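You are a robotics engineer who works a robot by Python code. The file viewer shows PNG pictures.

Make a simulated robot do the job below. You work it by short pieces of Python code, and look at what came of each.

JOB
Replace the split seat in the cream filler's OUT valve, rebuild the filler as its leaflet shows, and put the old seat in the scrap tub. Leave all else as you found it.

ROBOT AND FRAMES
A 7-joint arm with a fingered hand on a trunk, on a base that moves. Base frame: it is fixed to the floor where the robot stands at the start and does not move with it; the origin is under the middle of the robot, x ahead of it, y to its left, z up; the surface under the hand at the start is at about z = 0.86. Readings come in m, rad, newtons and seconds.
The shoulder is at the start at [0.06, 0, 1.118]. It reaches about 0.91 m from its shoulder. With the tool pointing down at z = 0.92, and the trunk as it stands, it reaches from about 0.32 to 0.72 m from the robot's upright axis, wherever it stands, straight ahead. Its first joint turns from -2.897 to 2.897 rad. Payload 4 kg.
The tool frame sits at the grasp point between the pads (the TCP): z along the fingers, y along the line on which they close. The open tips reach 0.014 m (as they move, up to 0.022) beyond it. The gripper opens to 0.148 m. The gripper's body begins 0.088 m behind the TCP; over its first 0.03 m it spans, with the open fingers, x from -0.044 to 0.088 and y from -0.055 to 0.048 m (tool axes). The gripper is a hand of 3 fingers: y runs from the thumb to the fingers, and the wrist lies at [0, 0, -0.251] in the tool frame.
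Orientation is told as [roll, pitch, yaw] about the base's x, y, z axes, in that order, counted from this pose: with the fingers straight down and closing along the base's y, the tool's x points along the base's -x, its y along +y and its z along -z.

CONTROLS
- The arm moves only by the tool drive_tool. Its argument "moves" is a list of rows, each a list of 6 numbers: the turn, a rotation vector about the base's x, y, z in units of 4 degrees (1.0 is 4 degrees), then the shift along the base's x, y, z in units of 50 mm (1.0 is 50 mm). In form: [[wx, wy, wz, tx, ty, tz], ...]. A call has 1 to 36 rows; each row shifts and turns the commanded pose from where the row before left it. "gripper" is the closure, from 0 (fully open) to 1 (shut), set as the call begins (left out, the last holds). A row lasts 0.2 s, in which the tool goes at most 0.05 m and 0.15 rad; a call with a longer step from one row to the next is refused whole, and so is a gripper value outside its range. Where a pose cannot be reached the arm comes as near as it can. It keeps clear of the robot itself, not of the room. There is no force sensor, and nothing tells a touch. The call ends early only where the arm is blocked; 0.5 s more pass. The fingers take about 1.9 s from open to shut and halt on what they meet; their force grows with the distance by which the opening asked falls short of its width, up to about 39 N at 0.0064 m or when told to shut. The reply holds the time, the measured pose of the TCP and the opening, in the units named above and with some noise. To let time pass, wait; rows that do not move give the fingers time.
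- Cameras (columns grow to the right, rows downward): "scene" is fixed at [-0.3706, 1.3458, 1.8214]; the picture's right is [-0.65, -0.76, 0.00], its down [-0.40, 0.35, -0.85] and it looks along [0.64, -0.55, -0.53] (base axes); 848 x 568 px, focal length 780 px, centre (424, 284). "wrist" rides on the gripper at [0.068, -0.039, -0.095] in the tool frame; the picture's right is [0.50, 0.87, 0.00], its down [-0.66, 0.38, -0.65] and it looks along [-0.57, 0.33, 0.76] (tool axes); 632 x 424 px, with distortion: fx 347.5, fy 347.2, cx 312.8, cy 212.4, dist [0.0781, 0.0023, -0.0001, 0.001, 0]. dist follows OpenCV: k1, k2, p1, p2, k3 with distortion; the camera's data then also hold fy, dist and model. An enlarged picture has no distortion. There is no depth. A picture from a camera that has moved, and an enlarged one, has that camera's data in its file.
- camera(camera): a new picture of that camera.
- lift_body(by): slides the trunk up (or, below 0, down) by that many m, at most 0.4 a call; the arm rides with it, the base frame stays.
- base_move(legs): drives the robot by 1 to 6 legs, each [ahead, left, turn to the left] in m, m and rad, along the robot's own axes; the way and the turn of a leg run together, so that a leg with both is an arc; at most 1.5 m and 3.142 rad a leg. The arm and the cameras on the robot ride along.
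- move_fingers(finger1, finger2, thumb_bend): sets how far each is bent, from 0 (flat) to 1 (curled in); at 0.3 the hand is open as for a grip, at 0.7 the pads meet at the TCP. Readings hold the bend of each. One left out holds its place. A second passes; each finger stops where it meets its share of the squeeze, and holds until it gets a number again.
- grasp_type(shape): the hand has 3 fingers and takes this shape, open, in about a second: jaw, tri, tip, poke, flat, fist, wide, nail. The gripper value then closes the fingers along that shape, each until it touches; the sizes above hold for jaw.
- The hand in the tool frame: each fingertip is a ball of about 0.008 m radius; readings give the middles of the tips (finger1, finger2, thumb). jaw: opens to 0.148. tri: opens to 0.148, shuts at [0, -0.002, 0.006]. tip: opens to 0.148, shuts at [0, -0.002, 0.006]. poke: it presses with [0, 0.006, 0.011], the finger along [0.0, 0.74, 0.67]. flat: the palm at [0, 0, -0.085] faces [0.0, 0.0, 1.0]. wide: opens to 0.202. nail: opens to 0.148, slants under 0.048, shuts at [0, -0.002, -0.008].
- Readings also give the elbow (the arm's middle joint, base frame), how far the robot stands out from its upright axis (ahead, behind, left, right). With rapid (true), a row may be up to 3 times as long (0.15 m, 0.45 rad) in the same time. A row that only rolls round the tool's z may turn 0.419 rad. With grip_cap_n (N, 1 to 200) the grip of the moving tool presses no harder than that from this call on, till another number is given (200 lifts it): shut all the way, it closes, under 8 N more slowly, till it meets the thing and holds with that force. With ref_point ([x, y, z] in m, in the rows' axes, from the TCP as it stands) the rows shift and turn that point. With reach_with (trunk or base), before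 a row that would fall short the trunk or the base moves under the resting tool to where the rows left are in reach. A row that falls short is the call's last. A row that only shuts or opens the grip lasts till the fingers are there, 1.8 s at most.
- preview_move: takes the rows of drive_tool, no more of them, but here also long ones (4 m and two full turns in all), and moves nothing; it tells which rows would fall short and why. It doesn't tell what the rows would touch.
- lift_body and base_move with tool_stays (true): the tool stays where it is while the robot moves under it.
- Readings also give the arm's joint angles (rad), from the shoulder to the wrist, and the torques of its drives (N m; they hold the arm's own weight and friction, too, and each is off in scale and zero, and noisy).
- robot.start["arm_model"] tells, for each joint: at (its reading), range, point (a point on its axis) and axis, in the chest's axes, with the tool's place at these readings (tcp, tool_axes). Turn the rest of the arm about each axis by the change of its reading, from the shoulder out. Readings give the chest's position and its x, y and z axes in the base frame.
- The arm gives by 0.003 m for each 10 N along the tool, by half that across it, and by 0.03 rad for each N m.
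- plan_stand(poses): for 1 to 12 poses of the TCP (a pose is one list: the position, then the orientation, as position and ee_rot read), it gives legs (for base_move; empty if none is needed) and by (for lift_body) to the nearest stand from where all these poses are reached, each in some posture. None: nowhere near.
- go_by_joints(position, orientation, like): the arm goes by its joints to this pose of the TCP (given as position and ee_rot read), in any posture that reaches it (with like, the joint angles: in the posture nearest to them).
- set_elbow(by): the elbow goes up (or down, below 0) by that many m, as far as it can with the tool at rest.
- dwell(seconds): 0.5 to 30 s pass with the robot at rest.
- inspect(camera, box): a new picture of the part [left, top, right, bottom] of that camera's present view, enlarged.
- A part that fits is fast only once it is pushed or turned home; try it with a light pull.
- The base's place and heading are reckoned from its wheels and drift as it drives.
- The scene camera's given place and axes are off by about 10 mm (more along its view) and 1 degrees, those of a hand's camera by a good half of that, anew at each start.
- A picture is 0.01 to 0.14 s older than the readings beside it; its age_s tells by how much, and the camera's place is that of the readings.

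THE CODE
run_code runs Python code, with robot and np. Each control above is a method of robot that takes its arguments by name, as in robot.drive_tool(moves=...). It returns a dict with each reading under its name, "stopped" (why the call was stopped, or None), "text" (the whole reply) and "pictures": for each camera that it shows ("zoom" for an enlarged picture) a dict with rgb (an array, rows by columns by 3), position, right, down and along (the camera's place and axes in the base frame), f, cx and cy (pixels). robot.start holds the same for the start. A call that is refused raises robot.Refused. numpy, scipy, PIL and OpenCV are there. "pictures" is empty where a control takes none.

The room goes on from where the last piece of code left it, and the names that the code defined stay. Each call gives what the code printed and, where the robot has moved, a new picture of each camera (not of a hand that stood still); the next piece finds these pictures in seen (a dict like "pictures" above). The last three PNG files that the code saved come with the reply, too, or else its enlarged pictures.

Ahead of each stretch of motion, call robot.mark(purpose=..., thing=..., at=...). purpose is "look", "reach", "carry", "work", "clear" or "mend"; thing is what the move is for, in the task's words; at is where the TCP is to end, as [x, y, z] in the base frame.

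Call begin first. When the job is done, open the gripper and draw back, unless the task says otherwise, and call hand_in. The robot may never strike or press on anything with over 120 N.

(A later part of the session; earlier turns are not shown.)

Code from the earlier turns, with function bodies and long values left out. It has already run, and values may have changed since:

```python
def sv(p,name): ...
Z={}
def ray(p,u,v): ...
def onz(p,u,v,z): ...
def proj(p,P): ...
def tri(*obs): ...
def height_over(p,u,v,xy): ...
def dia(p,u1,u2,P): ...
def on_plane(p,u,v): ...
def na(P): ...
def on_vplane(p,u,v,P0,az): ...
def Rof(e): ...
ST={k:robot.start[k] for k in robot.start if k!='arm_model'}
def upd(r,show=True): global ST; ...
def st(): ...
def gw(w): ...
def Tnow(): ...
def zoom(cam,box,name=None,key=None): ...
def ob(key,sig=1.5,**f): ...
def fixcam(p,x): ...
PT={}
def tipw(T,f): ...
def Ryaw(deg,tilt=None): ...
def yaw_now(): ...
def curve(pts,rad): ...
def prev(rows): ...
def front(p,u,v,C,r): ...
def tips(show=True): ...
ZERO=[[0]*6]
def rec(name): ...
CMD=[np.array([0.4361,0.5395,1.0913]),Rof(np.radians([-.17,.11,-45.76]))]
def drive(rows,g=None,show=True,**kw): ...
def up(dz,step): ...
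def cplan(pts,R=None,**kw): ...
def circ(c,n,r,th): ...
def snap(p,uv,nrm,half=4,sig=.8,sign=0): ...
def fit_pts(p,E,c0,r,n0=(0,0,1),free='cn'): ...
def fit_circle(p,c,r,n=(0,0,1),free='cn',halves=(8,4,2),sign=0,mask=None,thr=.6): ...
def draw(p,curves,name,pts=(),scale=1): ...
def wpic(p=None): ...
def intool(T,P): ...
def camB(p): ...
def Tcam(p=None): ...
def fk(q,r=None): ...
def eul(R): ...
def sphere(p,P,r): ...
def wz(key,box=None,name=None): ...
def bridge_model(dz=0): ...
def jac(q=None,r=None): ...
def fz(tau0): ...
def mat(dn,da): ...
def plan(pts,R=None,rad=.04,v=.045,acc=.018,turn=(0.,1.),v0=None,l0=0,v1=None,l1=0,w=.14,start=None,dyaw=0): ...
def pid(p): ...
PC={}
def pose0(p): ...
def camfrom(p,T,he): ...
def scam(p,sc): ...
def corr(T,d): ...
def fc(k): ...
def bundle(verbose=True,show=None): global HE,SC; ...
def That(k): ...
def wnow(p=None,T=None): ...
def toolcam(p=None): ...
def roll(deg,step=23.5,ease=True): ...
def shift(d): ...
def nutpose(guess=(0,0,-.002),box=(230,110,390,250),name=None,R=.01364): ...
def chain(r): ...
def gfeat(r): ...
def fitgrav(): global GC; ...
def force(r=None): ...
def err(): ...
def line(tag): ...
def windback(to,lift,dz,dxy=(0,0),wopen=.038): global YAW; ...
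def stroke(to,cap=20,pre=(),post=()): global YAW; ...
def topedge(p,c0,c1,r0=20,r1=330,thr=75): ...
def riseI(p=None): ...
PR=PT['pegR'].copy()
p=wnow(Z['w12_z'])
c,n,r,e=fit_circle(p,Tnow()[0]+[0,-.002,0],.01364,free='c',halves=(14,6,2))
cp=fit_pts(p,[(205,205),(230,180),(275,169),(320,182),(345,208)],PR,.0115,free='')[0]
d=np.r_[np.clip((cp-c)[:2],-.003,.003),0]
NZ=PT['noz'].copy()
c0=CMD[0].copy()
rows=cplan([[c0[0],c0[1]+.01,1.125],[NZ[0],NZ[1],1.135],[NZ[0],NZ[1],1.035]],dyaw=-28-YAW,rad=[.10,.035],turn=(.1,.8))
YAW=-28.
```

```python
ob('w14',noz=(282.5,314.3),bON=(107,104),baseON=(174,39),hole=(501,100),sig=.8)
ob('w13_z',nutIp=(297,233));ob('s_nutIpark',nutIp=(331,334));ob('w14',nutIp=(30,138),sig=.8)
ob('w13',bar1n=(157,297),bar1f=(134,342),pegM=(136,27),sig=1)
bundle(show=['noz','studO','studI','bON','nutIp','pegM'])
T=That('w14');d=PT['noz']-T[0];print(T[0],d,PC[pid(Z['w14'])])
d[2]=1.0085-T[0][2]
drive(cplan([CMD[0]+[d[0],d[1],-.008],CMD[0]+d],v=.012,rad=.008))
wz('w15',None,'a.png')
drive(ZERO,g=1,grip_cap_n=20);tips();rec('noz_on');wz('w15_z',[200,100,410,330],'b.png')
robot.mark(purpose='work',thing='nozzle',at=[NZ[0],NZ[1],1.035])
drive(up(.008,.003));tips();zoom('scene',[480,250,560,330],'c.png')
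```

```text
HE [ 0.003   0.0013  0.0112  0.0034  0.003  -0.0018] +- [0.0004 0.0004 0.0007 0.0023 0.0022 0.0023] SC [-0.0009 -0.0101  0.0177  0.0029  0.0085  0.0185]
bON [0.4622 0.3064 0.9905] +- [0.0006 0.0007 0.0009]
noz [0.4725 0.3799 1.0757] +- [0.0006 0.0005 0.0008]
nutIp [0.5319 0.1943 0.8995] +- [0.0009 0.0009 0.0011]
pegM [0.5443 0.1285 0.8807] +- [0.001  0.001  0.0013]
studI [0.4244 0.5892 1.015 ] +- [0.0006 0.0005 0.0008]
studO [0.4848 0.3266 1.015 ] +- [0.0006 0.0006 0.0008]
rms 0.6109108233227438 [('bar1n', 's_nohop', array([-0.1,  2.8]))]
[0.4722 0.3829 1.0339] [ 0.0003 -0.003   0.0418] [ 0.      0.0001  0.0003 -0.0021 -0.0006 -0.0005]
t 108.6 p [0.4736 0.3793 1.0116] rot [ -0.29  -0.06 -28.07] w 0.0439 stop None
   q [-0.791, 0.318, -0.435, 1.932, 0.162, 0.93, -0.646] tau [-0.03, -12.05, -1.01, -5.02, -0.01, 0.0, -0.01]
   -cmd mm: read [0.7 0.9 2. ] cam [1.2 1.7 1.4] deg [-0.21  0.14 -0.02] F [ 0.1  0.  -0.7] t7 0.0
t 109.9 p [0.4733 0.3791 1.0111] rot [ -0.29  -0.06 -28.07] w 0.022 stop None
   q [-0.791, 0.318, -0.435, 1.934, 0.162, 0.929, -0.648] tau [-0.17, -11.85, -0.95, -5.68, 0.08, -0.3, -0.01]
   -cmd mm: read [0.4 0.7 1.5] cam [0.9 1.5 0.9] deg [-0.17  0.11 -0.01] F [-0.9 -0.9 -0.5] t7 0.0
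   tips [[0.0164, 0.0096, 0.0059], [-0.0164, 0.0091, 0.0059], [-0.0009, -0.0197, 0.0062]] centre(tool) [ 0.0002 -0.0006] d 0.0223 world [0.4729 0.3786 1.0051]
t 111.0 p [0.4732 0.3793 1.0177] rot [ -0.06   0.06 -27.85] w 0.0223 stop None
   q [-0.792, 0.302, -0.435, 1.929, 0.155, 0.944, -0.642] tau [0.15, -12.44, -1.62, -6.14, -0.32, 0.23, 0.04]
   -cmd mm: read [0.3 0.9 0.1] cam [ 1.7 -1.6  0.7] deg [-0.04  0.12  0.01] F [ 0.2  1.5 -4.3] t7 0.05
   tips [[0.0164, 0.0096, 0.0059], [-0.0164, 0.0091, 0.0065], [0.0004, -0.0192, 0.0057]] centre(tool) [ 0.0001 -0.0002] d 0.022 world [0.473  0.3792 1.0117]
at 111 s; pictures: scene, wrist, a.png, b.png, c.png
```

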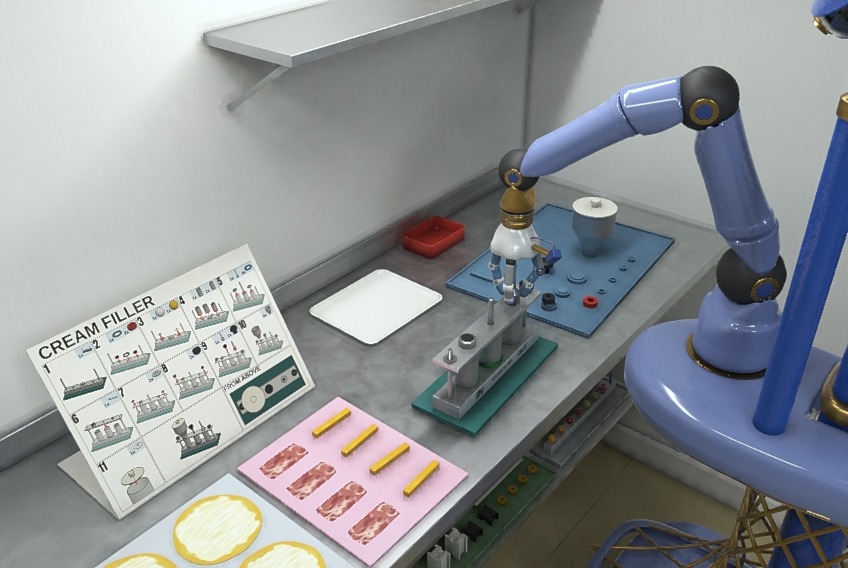

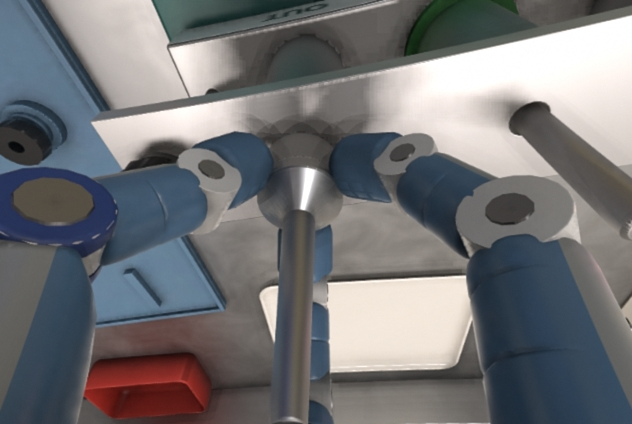

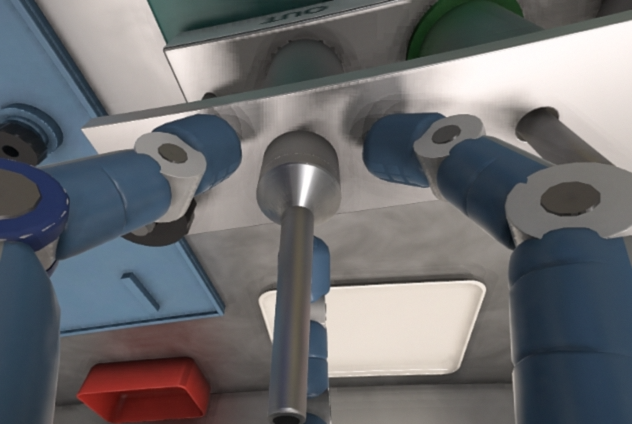

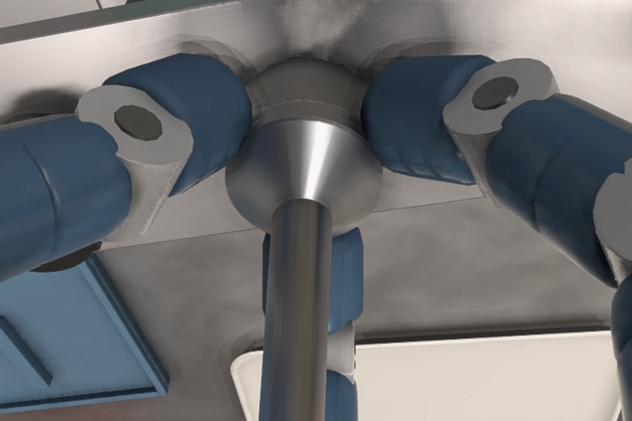

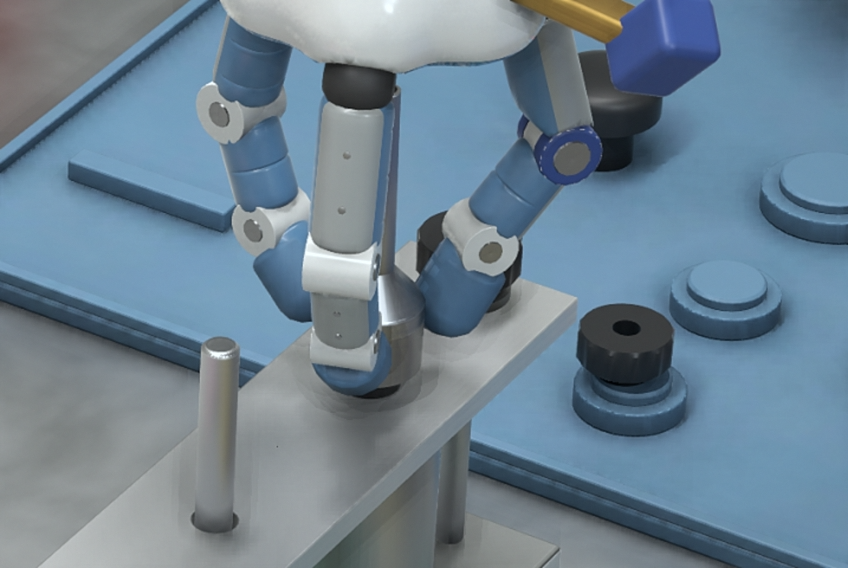

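```python
drive(up(.016,.004));rec('noz_hover');wz('w16',None);wz('w16_z',[200,60,410,280],'a.png');zoom('scene',[480,250,560,330],'b.png')
PN=mat(.11,0.)
robot.mark(purpose='carry',thing='nozzle',at=[PN[0],PN[1],0.890])
c0=CMD[0].copy()
drive(cplan([[c0[0],c0[1],1.06],[PN[0],PN[1],1.03],[PN[0],PN[1],0.895]],rad=[.025,.08],v1=.012,l1=.012))
def settle(fmin=2.,step=.002,nmax=6,tag='down'):
    for i in range(nmax):
        if force()[0][2]>fmin: break
        drive(shift([0,0,-step]),show=False);line(tag)
drive(shift([0,0,-.004]),show=False);line('down');settle()
zoom('scene',[480,220,560,300],'c.png')
```

```text
t 112.3 p [0.4734 0.3788 1.0334] rot [ -0.17   0.   -28.02] w 0.0224 stop None
   q [-0.796, 0.279, -0.438, 1.908, 0.138, 0.988, -0.63] tau [0.27, -10.8, -1.05, -5.83, 0.08, 0.0, -0.04]
   -cmd mm: read [ 0.5  0.4 -0.2] cam [ 1.4 -0.3 -1.5] deg [-0.17  0.11 -0.01] F [-0.1 -0.2 -0.6] t7 -0.03
t 114.8 p [0.6379 0.2185 0.8969] rot [ -0.06  -0.17 -27.9 ] w 0.0228 stop None
   q [-0.265, 0.777, -0.426, 1.6, 0.394, 0.85, -1.243] tau [0.04, -17.32, -1.99, -4.8, 0.01, -0.03, -0.04]
   -cmd mm: read [-0.7 -0.6  1.9] cam [0.3 0.2 2.7] deg [-0.1   0.01  0.03] F [-0.2 -0.1 -0.4] t7 -0.03
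down t 115.2 yaw -28 cmd [0.6386 0.2191 0.891 ] rd [-1.3  0.7  0. ] w 0.0228 ctr [-0.2 -1.3  5.6] cw [-0.4 -1.3] F [-0.2  0.2 -0.5] t7 -0.01 q -0.422 -1.246 
down t 115.9 yaw -28 cmd [0.6386 0.2191 0.889 ] rd [0.4 1.7 0.9] w 0.0228 ctr [-0.2 -1.3  5.6] cw [-0.4 -1.3] F [-0.3 -0.3 -0.1] t7 -0.01 q -0.419 -1.246 
down t 116.2 yaw -28 cmd [0.6386 0.2191 0.887 ] rd [-1.8  2.4  0.6] w 0.0228 ctr [-0.2 -1.3  5.6] cw [-0.4 -1.3] F [-0.8 -0.   3.7] t7 0.05 q -0.419 -1.246
at 116 s; pictures: scene, wrist, a.png, b.png, c.png
```

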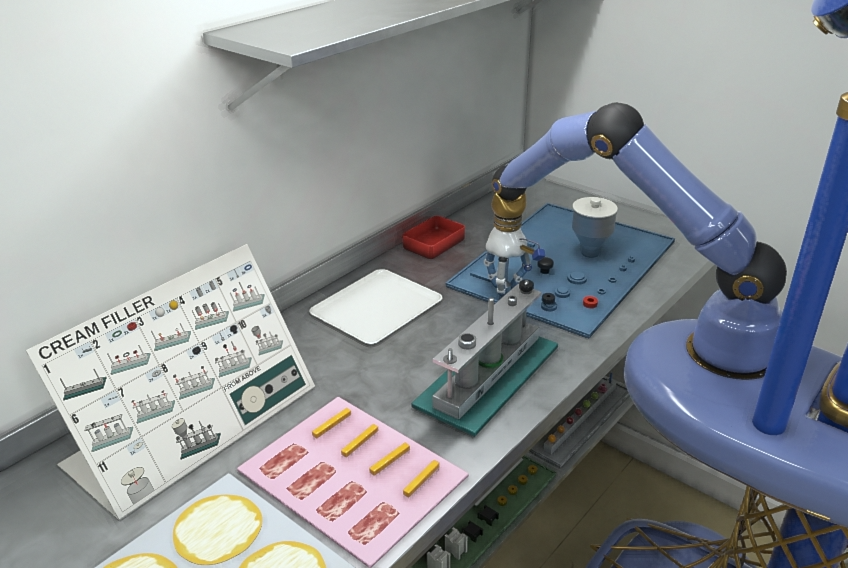

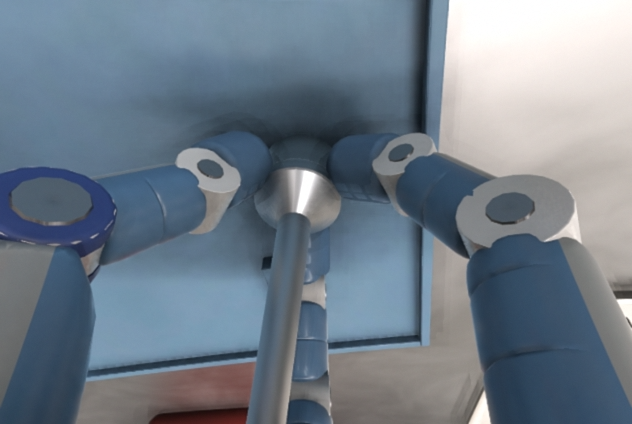

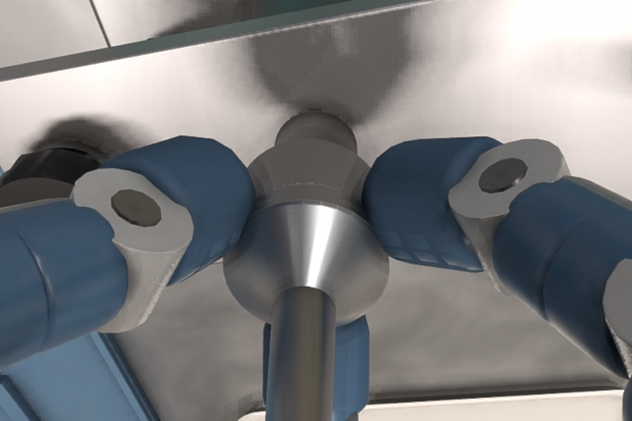

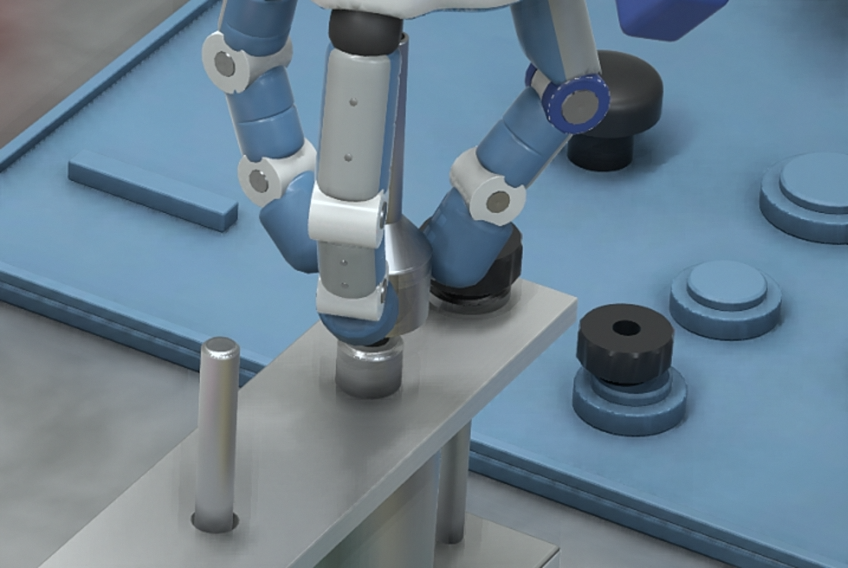

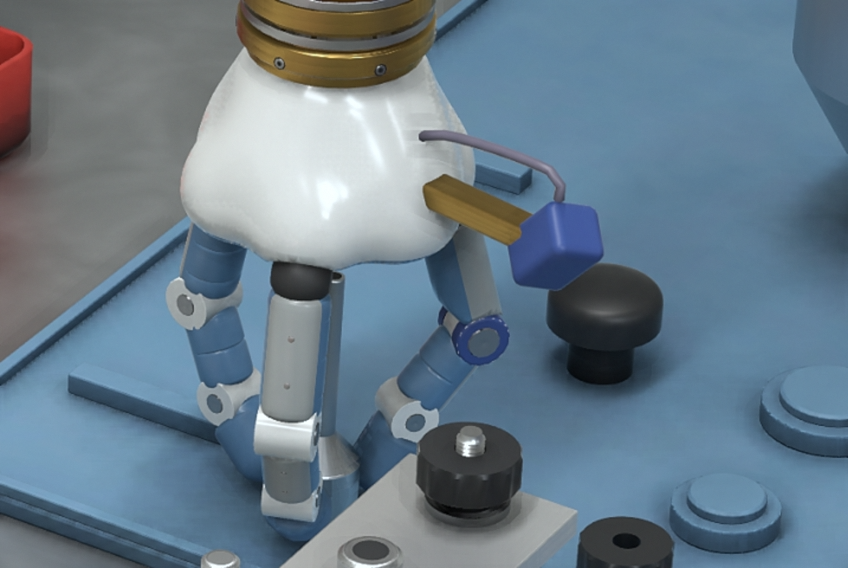

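```python
rec('noz_park')
robot.mark(purpose='clear',thing='nozzle',at=[PN[0],PN[1],0.98])
drive(ZERO+list(cplan([CMD[0]+[0,0,.088]],v=.04)),g=gw(.044))
wz('w17',None,'a.png');zoom('scene',[470,230,570,320],'b.png','s_nozpark')
SO=PT['studO'].copy()
robot.mark(purpose='reach',thing='OUT thumb nut',at=[SO[0],SO[1],1.009])
c0=CMD[0].copy()
rows=cplan([[c0[0],c0[1],1.075],[SO[0],SO[1],1.085],[SO[0],SO[1],1.035]],dyaw=-258-YAW,rad=[.06,.03],turn=(.0,.95),w=.148);prev(rows)
```

```text
t 119.1 p [0.6376 0.2196 0.9755] rot [ -0.06  -0.29 -27.9 ] w 0.043 stop None
   q [-0.284, 0.644, -0.457, 1.555, 0.316, 1.014, -1.189] tau [-0.05, -15.37, -1.86, -5.38, -0.01, -0.01, -0.06]
   -cmd mm: read [-1.   0.5  0.5] cam [-0.2  0.1  1.5] deg [-0.   -0.06  0.01] F [-0.2 -0.1  0.6] t7 -0.05
29 every row is in reach
fingertips at the last pose, as now bent (base frame): [[0.475, 0.299, 1.029], [0.464, 0.349, 1.029], [0.514, 0.333, 1.029]]
at 119 s; pictures: scene, wrist, a.png, b.png
```

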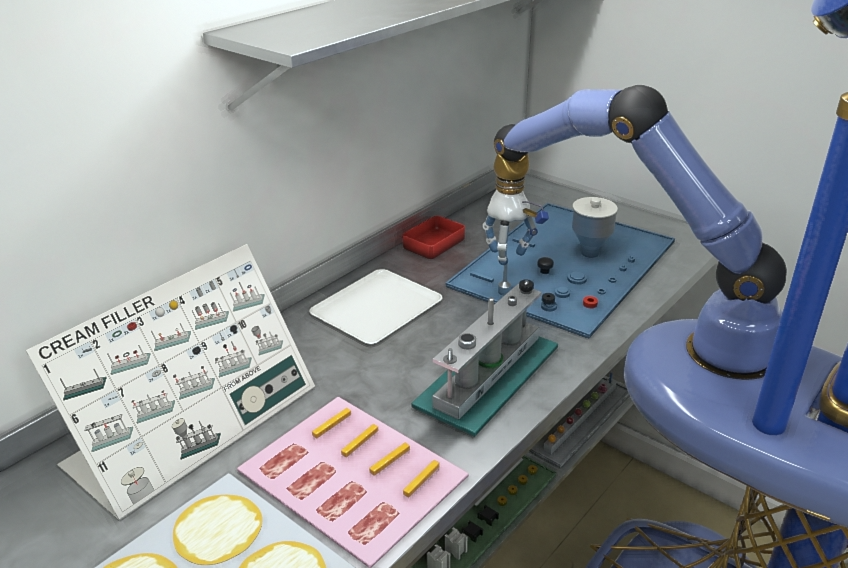

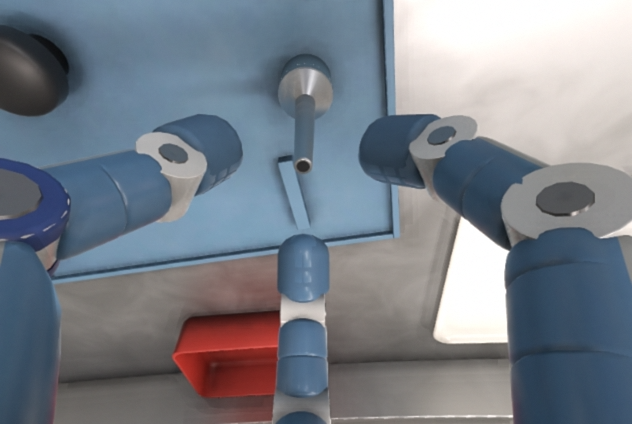

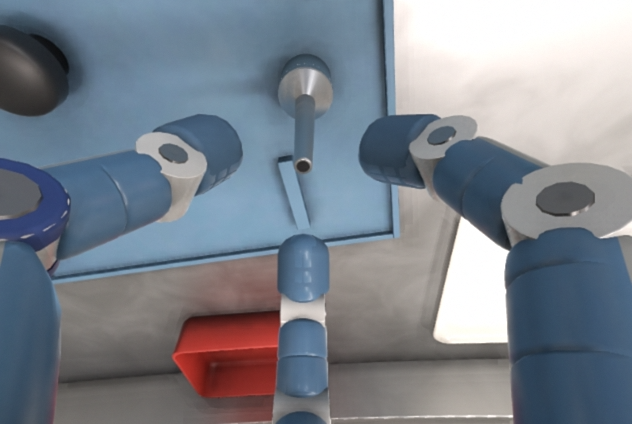

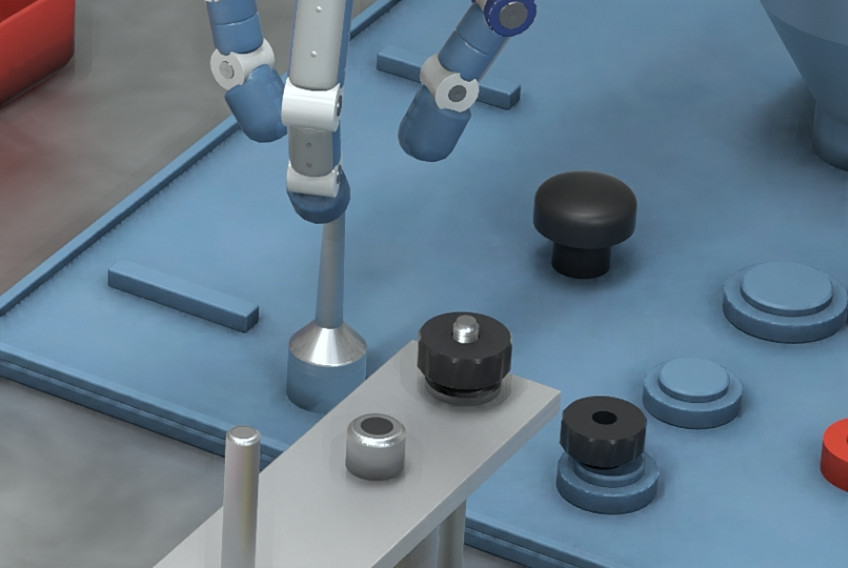

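```python
drive(rows,g=gw(.040));YAW=-258.
wz('w18',None);c,e,q=nutpose(guess=intool(Tnow(),[SO[0],SO[1],1.010]),box=(230,80,390,220),name='a.png');print(c,e);Z['w18_z']=zoom('wrist',[230,80,390,220]);zoom('scene',[490,255,570,325],'b.png','s_nutO')
print([l for l in ST['text'].split('\n') if 'allow' in l])
```

```text
t 125.4 p [0.4858 0.327  1.0341] rot [  0.06  -0.11 102.1 ] w 0.0393 stop None
   q [-1.381, 0.801, -1.553, 1.963, 0.845, 1.292, 2.62] tau [-0.54, -10.86, -5.47, -4.19, -0.1, 0.02, 0.03]
   -cmd mm: read [ 1.   0.4 -0.9] cam [-2.1 -0.2 -1.5] deg [0.12 0.07 0.09] F [ 0.2  0.1 -0.8] t7 0.04
[ 0.0011 -0.0008  0.0215] 3.56955207083268e-05
["joints allow a turn about the tool's z of: [0.698, -6.283]"]
at 125 s; pictures: scene, wrist, a.png, b.png
```

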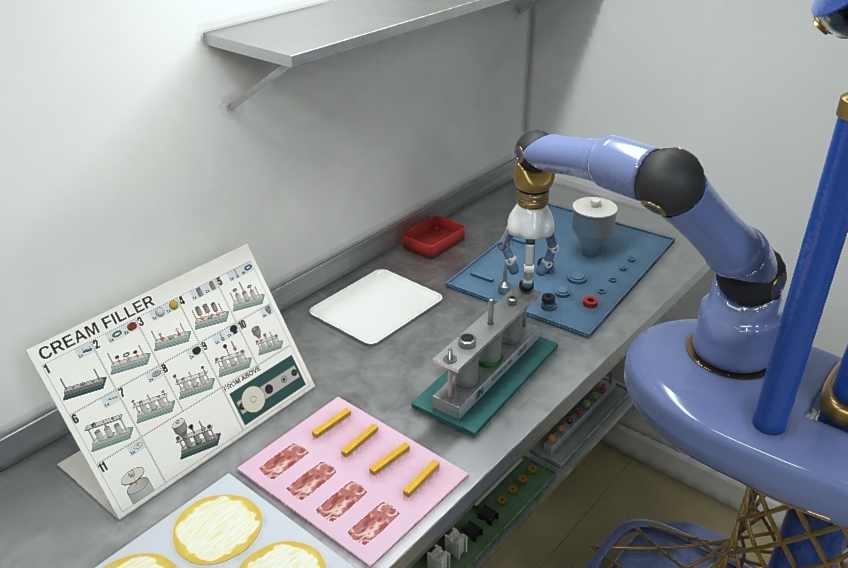

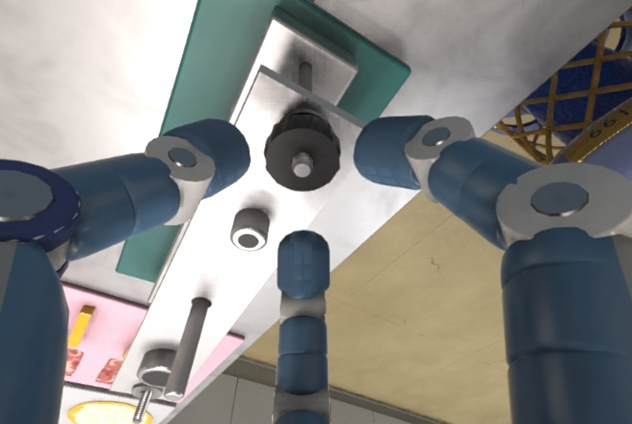

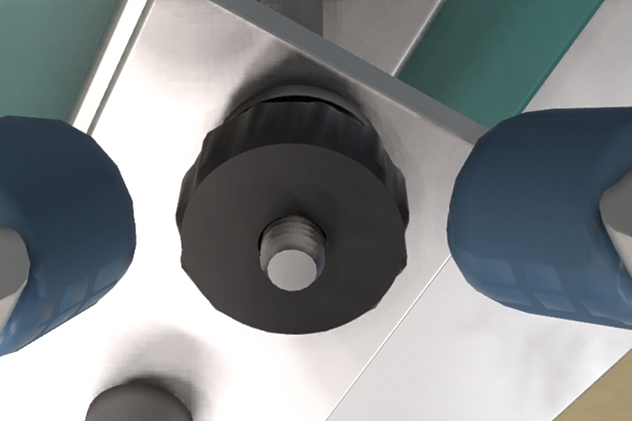

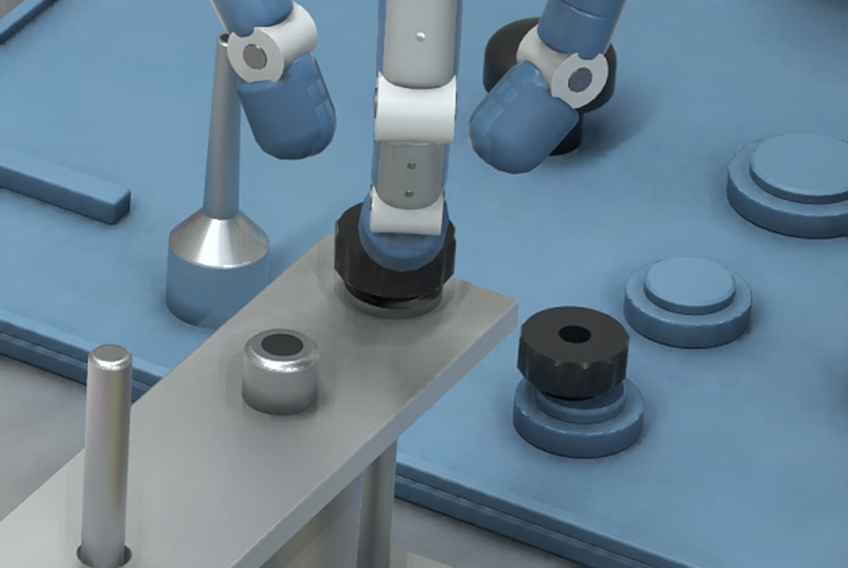

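```python
ob('w18_z',studO=(292,270));ob('w18',bOF=(260,71),rod=(172.5,397),hole=(201,303),spigN=(248.5,241),sig=.8);ob('s_nutO',spigN=(282,345),rod=(110,354));ob('s_nozpark',spigN=(376,426))
drive(cplan([CMD[0]+[0,0,-.0245]],v=.012),show=False);line('at');print(nutpose()[0])
drive(ZERO,g=1,grip_cap_n=25,show=False);f,cw=line('grip');rec('nutO_on')
robot.mark(purpose='work',thing='OUT thumb nut',at=[SO[0],SO[1],1.015])
drive(shift([cw[0]*.5,cw[1]*.5,0])+roll(40,10)+roll(140),show=False);YAW+=180;line('half')
drive(roll(180),show=False);YAW+=180;f,cw=line('full');print(nutpose(name='a.png')[0]);zoom('scene',[490,255,570,325],'b.png')
```

```text
at t 126.4 yaw -258 cmd [0.4848 0.3266 1.0105] rd [-0.3  1.7  0. ] w 0.0393 ctr [-0.4 -0.9  5.3] cw [0.8 0.6] F [-0.6 -0.3  1.6] t7 0.03 q -1.503 2.597 
[ 0.0038 -0.0018 -0.0033]
grip t 127.5 yaw -258 cmd [0.4848 0.3266 1.0105] rd [-0.3  2.2 -0.3] w 0.0248 ctr [ 2.2 -2.   6.1] cw [ 2.4 -1.7] F [-0.9 -0.2  1.5] t7 0.01 q -1.503 2.597 
half t 130.4 yaw -78 cmd [0.486  0.3257 1.0105] rd [ 0.2 -1.6 -0.6] w 0.0252 ctr [ 1.2 -0.9  5.8] cw [-1.1  1. ] F [-2.7 -2.2 -1. ] t7 0.03 q -0.834 -0.059 
full t 132.4 yaw 102 cmd [0.486  0.3257 1.0105] rd [0.1 1.1 0.7] w 0.0247 ctr [ 2.1 -0.3  5.7] cw [ 0.8 -2. ] F [-1.4  2.8 -2.6] t7 -0.05 q -0.22 -2.974 
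[ 0.0017  0.0005 -0.0006]
at 132 s; pictures: scene, wrist, a.png, b.png
```

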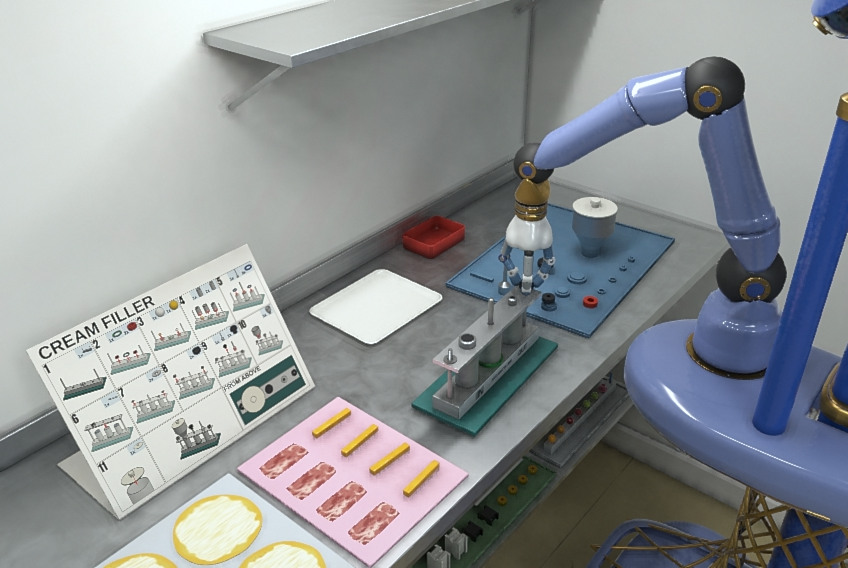

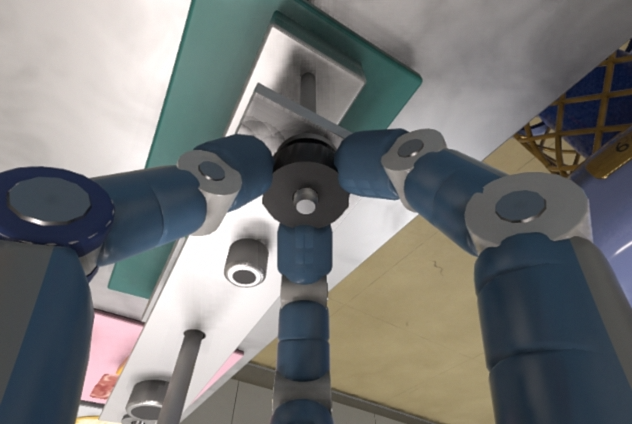

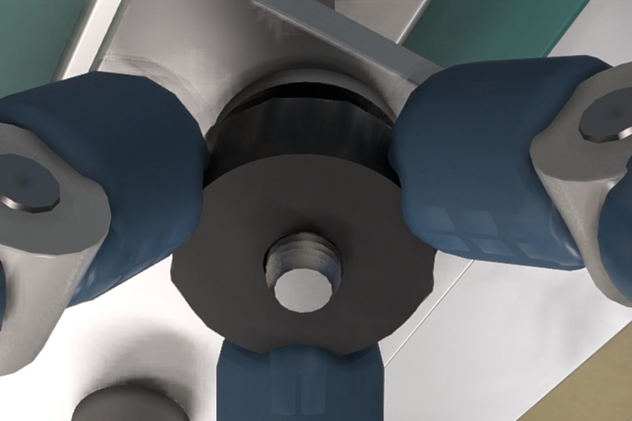

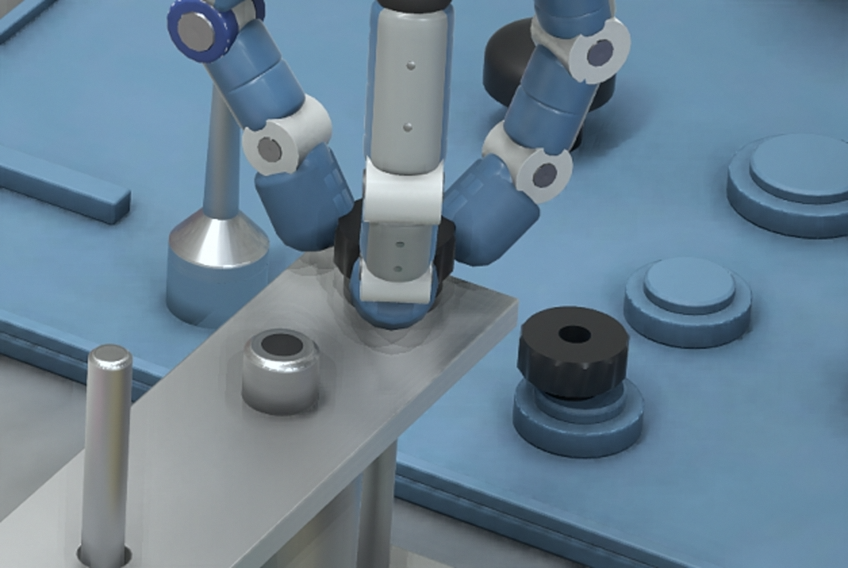

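```python
dxy=np.array([.0002,-.0009]);dz=.0005
for k in range(4):
    windback(-266,0,dz,dxy,wopen=.037);line('back');print('  ',nutpose()[0])
    stroke(94 if k<3 else 45,cap=15);f,cw=line('full');dxy=np.clip(.4*cw+f[:2]*1e-4,-.001,.001);dz=.00125
nutpose(name='a.png');rec('nutO_free')
drive(up(.003,.0015),show=False);line('pull');nutpose(name='b.png');zoom('scene',[490,255,570,325],'c.png')
```

```text
back t 137.1 yaw -266 cmd [0.4862 0.3248 1.011 ] rd [-0.  -0.6  0. ] w 0.0385 ctr [-0.2 -0.8  5.7] cw [0.8 0.3] F [-0.5  0.3  1.3] t7 0.0 q -1.522 2.717 
   [ 0.0004 -0.     -0.0015]
full t 141.5 yaw 94 cmd [0.4862 0.3248 1.011 ] rd [ 1.4  0.5 -0.3] w 0.0245 ctr [-1.4  1.7  5.4] cw [-1.8  1.2] F [-0.9 -3.7  1.9] t7 -0.07 q -0.272 -2.855 
back t 146.4 yaw -266 cmd [0.4854 0.325  1.0122] rd [0.3 3.2 0.2] w 0.0374 ctr [0.7 0.6 6.3] cw [-0.5 -0.7] F [-0.6  0.1  1.7] t7 0.04 q -1.511 2.73 
   [ 0.0024  0.0001 -0.0018]
full t 150.7 yaw 94 cmd [0.4854 0.325  1.0122] rd [0.6 3.3 0.4] w 0.0247 ctr [-0.3  0.5  4.7] cw [-0.5  0.3] F [2.3 3.7 0.4] t7 -0.03 q -0.25 -2.845 
back t 155.5 yaw -266 cmd [0.4854 0.3255 1.0135] rd [-0.6  0.  -0.3] w 0.038 ctr [-0.6  0.3  4.9] cw [-0.3  0.6] F [-0.2  0.1  0.4] t7 -0.03 q -1.511 2.738 
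   [ 0.0011 -0.0003 -0.0019]
full t 159.8 yaw 94 cmd [0.4854 0.3255 1.0135] rd [ 0.7  1.3 -0.7] w 0.0249 ctr [0.5 1.1 4.8] cw [-1.1 -0.6] F [ 0.6  2.7 -0.4] t7 0.03 q -0.272 -2.855 
back t 164.7 yaw -266 cmd [0.485  0.3255 1.0147] rd [ 0.1 -0.2  0.1] w 0.0375 ctr [ 0.  -0.2  5.7] cw [ 0.2 -0. ] F [-0.1  0.3  0.3] t7 0.04 q -1.506 2.749 
   [ 0.0012 -0.001  -0.0014]
full t 168.6 yaw 45 cmd [0.485  0.3255 1.0147] rd [-1.3  1.   0.3] w 0.026 ctr [-1.1 -1.1  5.5] cw [1.6 0. ] F [-2.   1.1  0.5] t7 0.05 q -0.412 -2.039 
pull t 169.4 yaw 45 cmd [0.485  0.3255 1.0177] rd [-1.8  2.1 -1.7] w 0.0255 ctr [-0.4 -1.8  5.7] cw [ 1.6 -1. ] F [-1.4  1.5 -1.2] t7 -0.02 q -0.414 -2.03
at 169 s; pictures: scene, wrist, a.png, b.png, c.png
```

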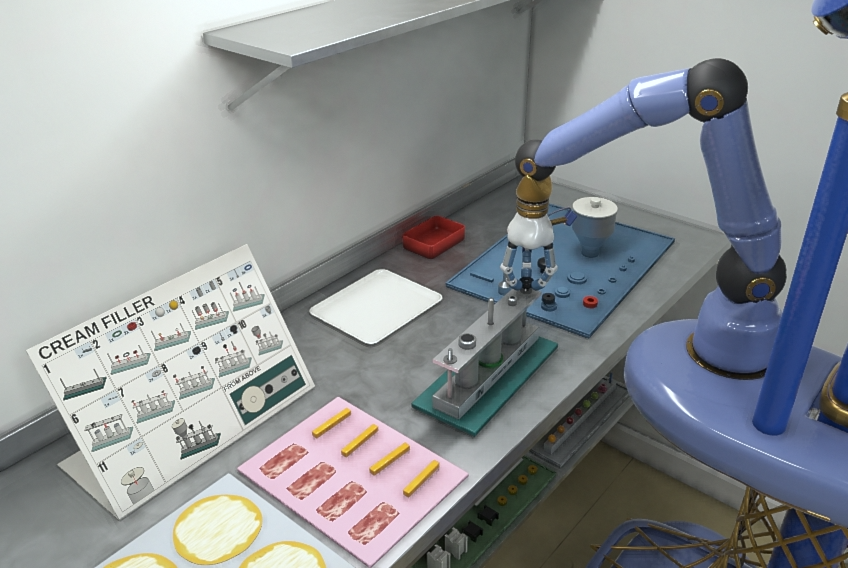

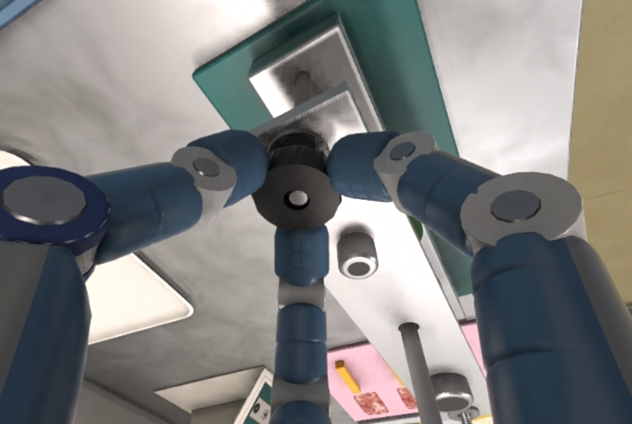

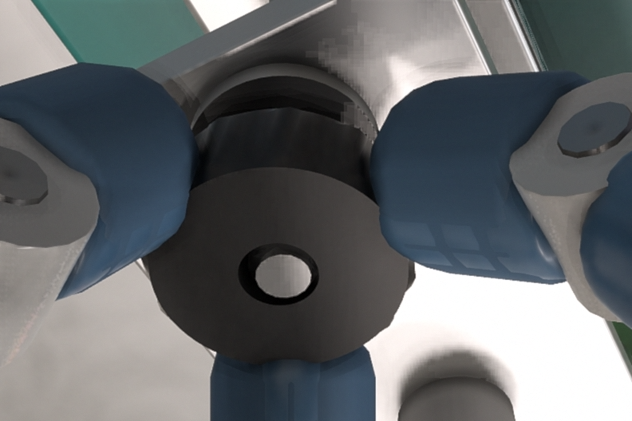

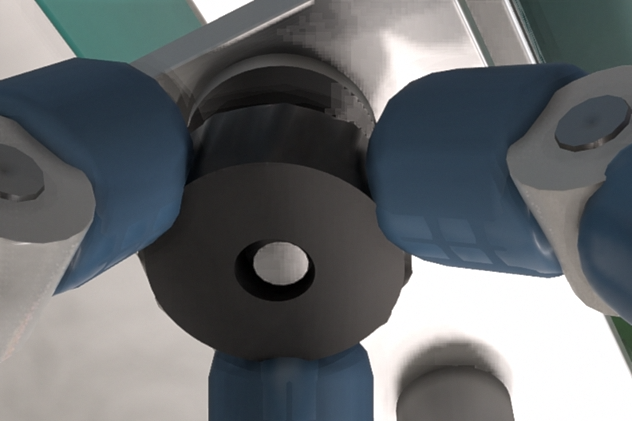

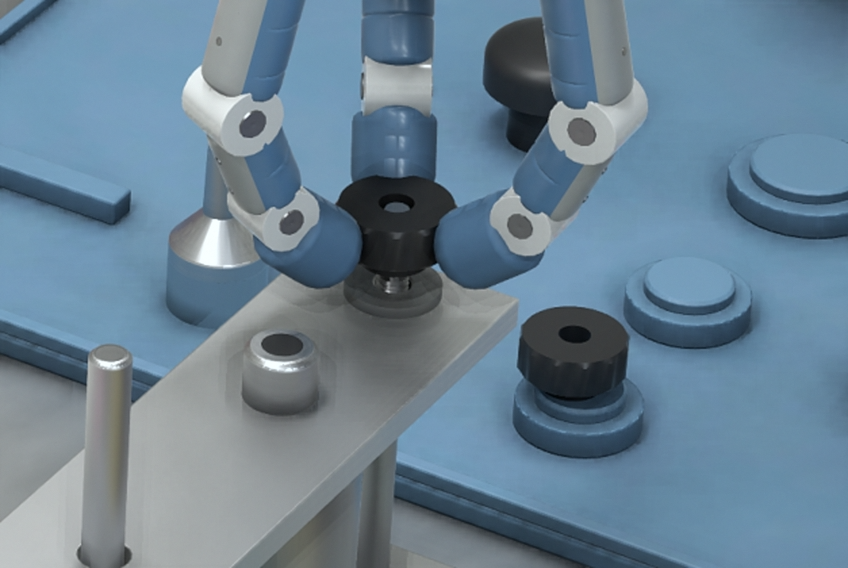

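```python
drive(up(.005,.0025),show=False);f,cw=line('pull')
assert f[2]>-5
PMg=PT['pegM'].copy()
robot.mark(purpose='carry',thing='OUT thumb nut',at=[PMg[0],PMg[1],0.897])
drive(up(.014,.007),show=False);rec('nutO_hover');Z['nutO_hover']=zoom('wrist',[230,60,390,230],'a.png')
c0=CMD[0].copy()
rows=cplan([[c0[0],c0[1],1.06],[PMg[0],PMg[1]+.001,1.04],[PMg[0],PMg[1]+.001,0.906]],dyaw=14-YAW,rad=[.025,.08],turn=(.08,.85),v1=.015,l1=.015);YAW=14.
drive(rows);tips()
wz('w19',None);wz('w19_z',[220,60,400,230],'b.png');zoom('scene',[520,255,600,325],'c.png')
```

```text
pull t 170.1 yaw 45 cmd [0.485  0.3255 1.0227] rd [-0.2  0.1 -1.5] w 0.0255 ctr [-0.4 -1.8  5.7] cw [ 1.6 -1. ] F [-0.5  0.6 -1.2] t7 0.03 q -0.414 -2.023 
t 173.2 p [0.544  0.1304 0.9032] rot [ 0.    0.   14.09] w 0.0257 stop None
   q [-0.209, 0.565, -0.525, 2.011, 0.442, 0.677, -2.258] tau [-0.24, -13.45, -1.92, -3.82, 0.03, -0.09, -0.02]
   -cmd mm: read [-0.3  0.9 -2.8] cam [-0.5  1.1 -2.8] deg [0.02 0.04 0.02] F [-0.5 -0.1  0.4] t7 -0.01
   tips [[0.0159, 0.0077, 0.0052], [-0.0173, 0.0084, 0.006], [-0.0002, -0.0218, 0.0061]] centre(tool) [-0.0009 -0.0023] d 0.0231 world [0.5454 0.1284 0.8974]
at 173 s; pictures: scene, wrist, a.png, b.png, c.png
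```

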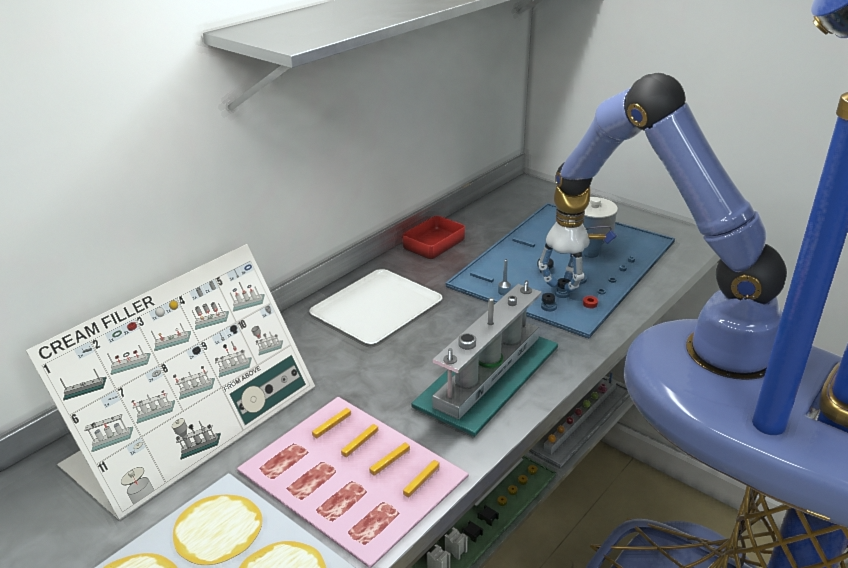

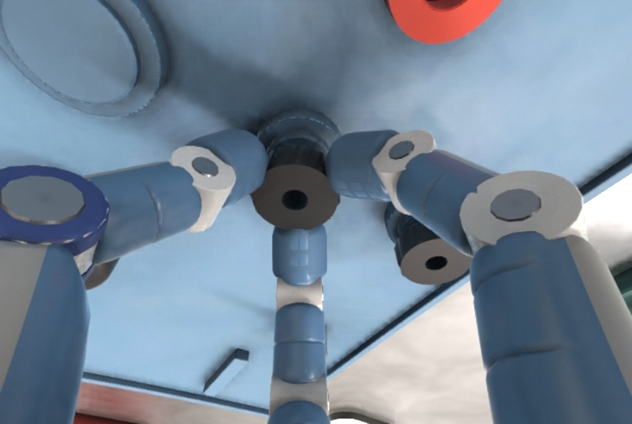

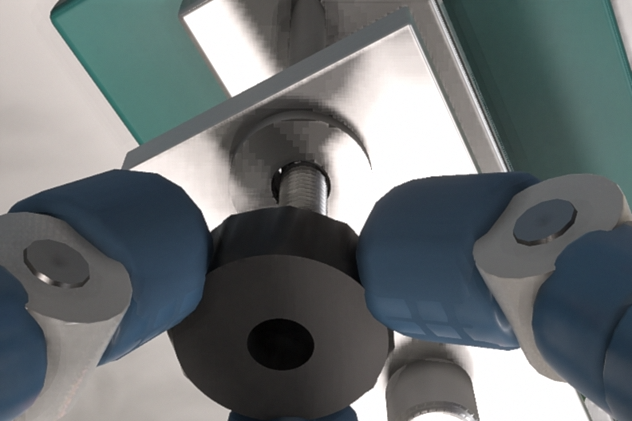

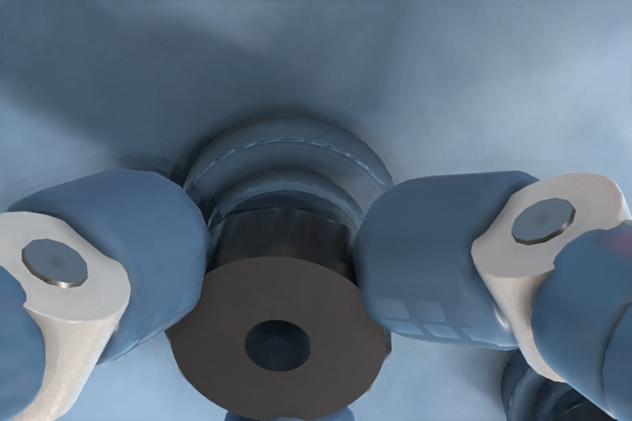

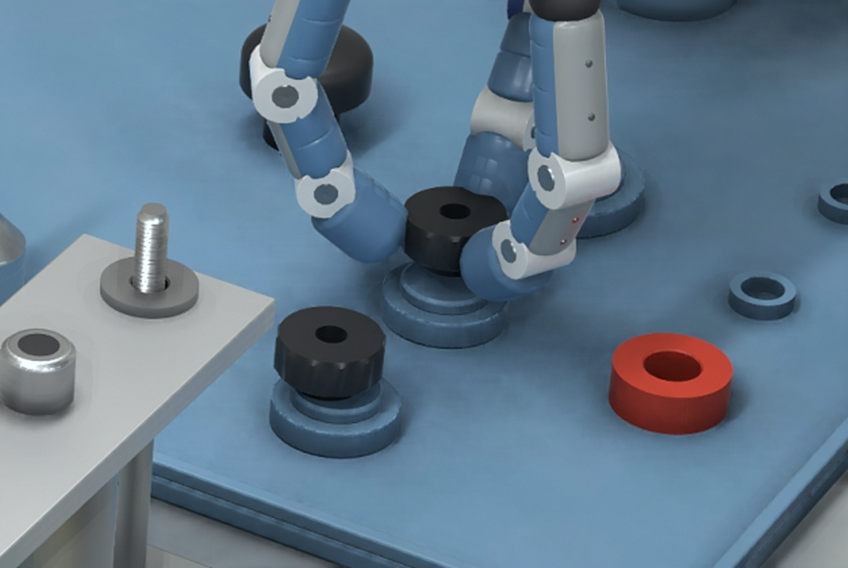

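```python
drive(up(-.008,.004),show=False);line('down');settle(step=.0015);rec('nutO_park')
robot.mark(purpose='clear',thing='OUT thumb nut',at=[PMg[0],PMg[1],0.93])
drive(ZERO+list(cplan([CMD[0]+[0,0,.03]],v=.025)),g=gw(.044),show=False)
wz('w20',None);wz('w20_z',[220,60,400,230]);zoom('scene',[520,255,600,325],'a.png','s_nutOpark')
bundle(show=['studO','studI','hole','rod','bON','bOF','bIN','bIF','spigN'])
O,I=PT['studO'],PT['studI'];FA=(I-O)*[1,1,0];FA/=np.linalg.norm(FA);FN=np.array([FA[1],-FA[0],0]);FC=(O+I)/2;FYAW=np.degrees(np.arctan2(FA[1],FA[0]))-180;print(FC,FYAW)
GB=FC+FN*.0115+FA*.006;GB[2]=.991
robot.mark(purpose='reach',thing='bridge plate',at=GB.tolist())
c0=CMD[0].copy()
rows=cplan([[c0[0],c0[1]+.01,1.09],[GB[0],GB[1],1.105],[GB[0],GB[1],1.025]],dyaw=FYAW-YAW,rad=[.10,.035],turn=(.08,.85));YAW=FYAW
drive(rows,g=gw(.095))
wz('w21',None);zoom('scene',[430,240,560,380],'c.png')
```

```text
down t 173.9 yaw 14 cmd [0.5443 0.1295 0.898 ] rd [-0.2  0.3 -0.4] w 0.0258 ctr [-0.9 -2.3  5.8] cw [ 1.5 -2. ] F [-0.2  0.3  2.3] t7 0.04 q -0.513 -2.265 
HE [ 0.003   0.0013  0.0113  0.0035  0.0033 -0.0018] +- [0.0004 0.0004 0.0007 0.0021 0.0021 0.0023] SC [-0.0008 -0.0105  0.0184  0.0027  0.0084  0.0186]
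bIF [0.447  0.6092 0.9907] +- [0.0007 0.0005 0.0008]
bIN [0.3956 0.5972 0.9908] +- [0.0007 0.0006 0.0008]
bOF [0.5139 0.3181 0.9905] +- [0.0005 0.0006 0.0008]
bON [0.4622 0.3066 0.9907] +- [0.0005 0.0006 0.0008]
hole [0.4547 0.4579 0.9907] +- [0.0005 0.0004 0.0008]
rod [0.4554 0.4578 1.0457] +- [0.0005 0.0005 0.0008]
spigN [0.4728 0.3796 1.0053] +- [0.0005 0.0006 0.0008]
studI [0.4244 0.5891 1.0153] +- [0.0006 0.0005 0.0008]
studO [0.4847 0.327  1.0153] +- [0.0005 0.0005 0.0008]
rms 0.5991435283320048 [('bar1n', 's_nohop', array([-0.1,  2.8]))]
[0.4546 0.4581 1.0153] -77.03999454383637
t 179.5 p [0.4646 0.4674 1.024 ] rot [  0.    -0.11 -76.83] w 0.0953 stop None
   q [-1.121, 0.475, -0.689, 1.735, 0.337, 1.052, 0.244] tau [0.25, -12.88, -2.23, -5.24, -0.01, -0.02, -0.02]
   -cmd mm: read [ 0.2  0.9 -1. ] cam [-0.1 -2.  -3.3] deg [-0.05 -0.09  0.12] F [-0.2  0.   0.2] t7 -0.01
at 180 s; pictures: scene, wrist, a.png, c.png
```

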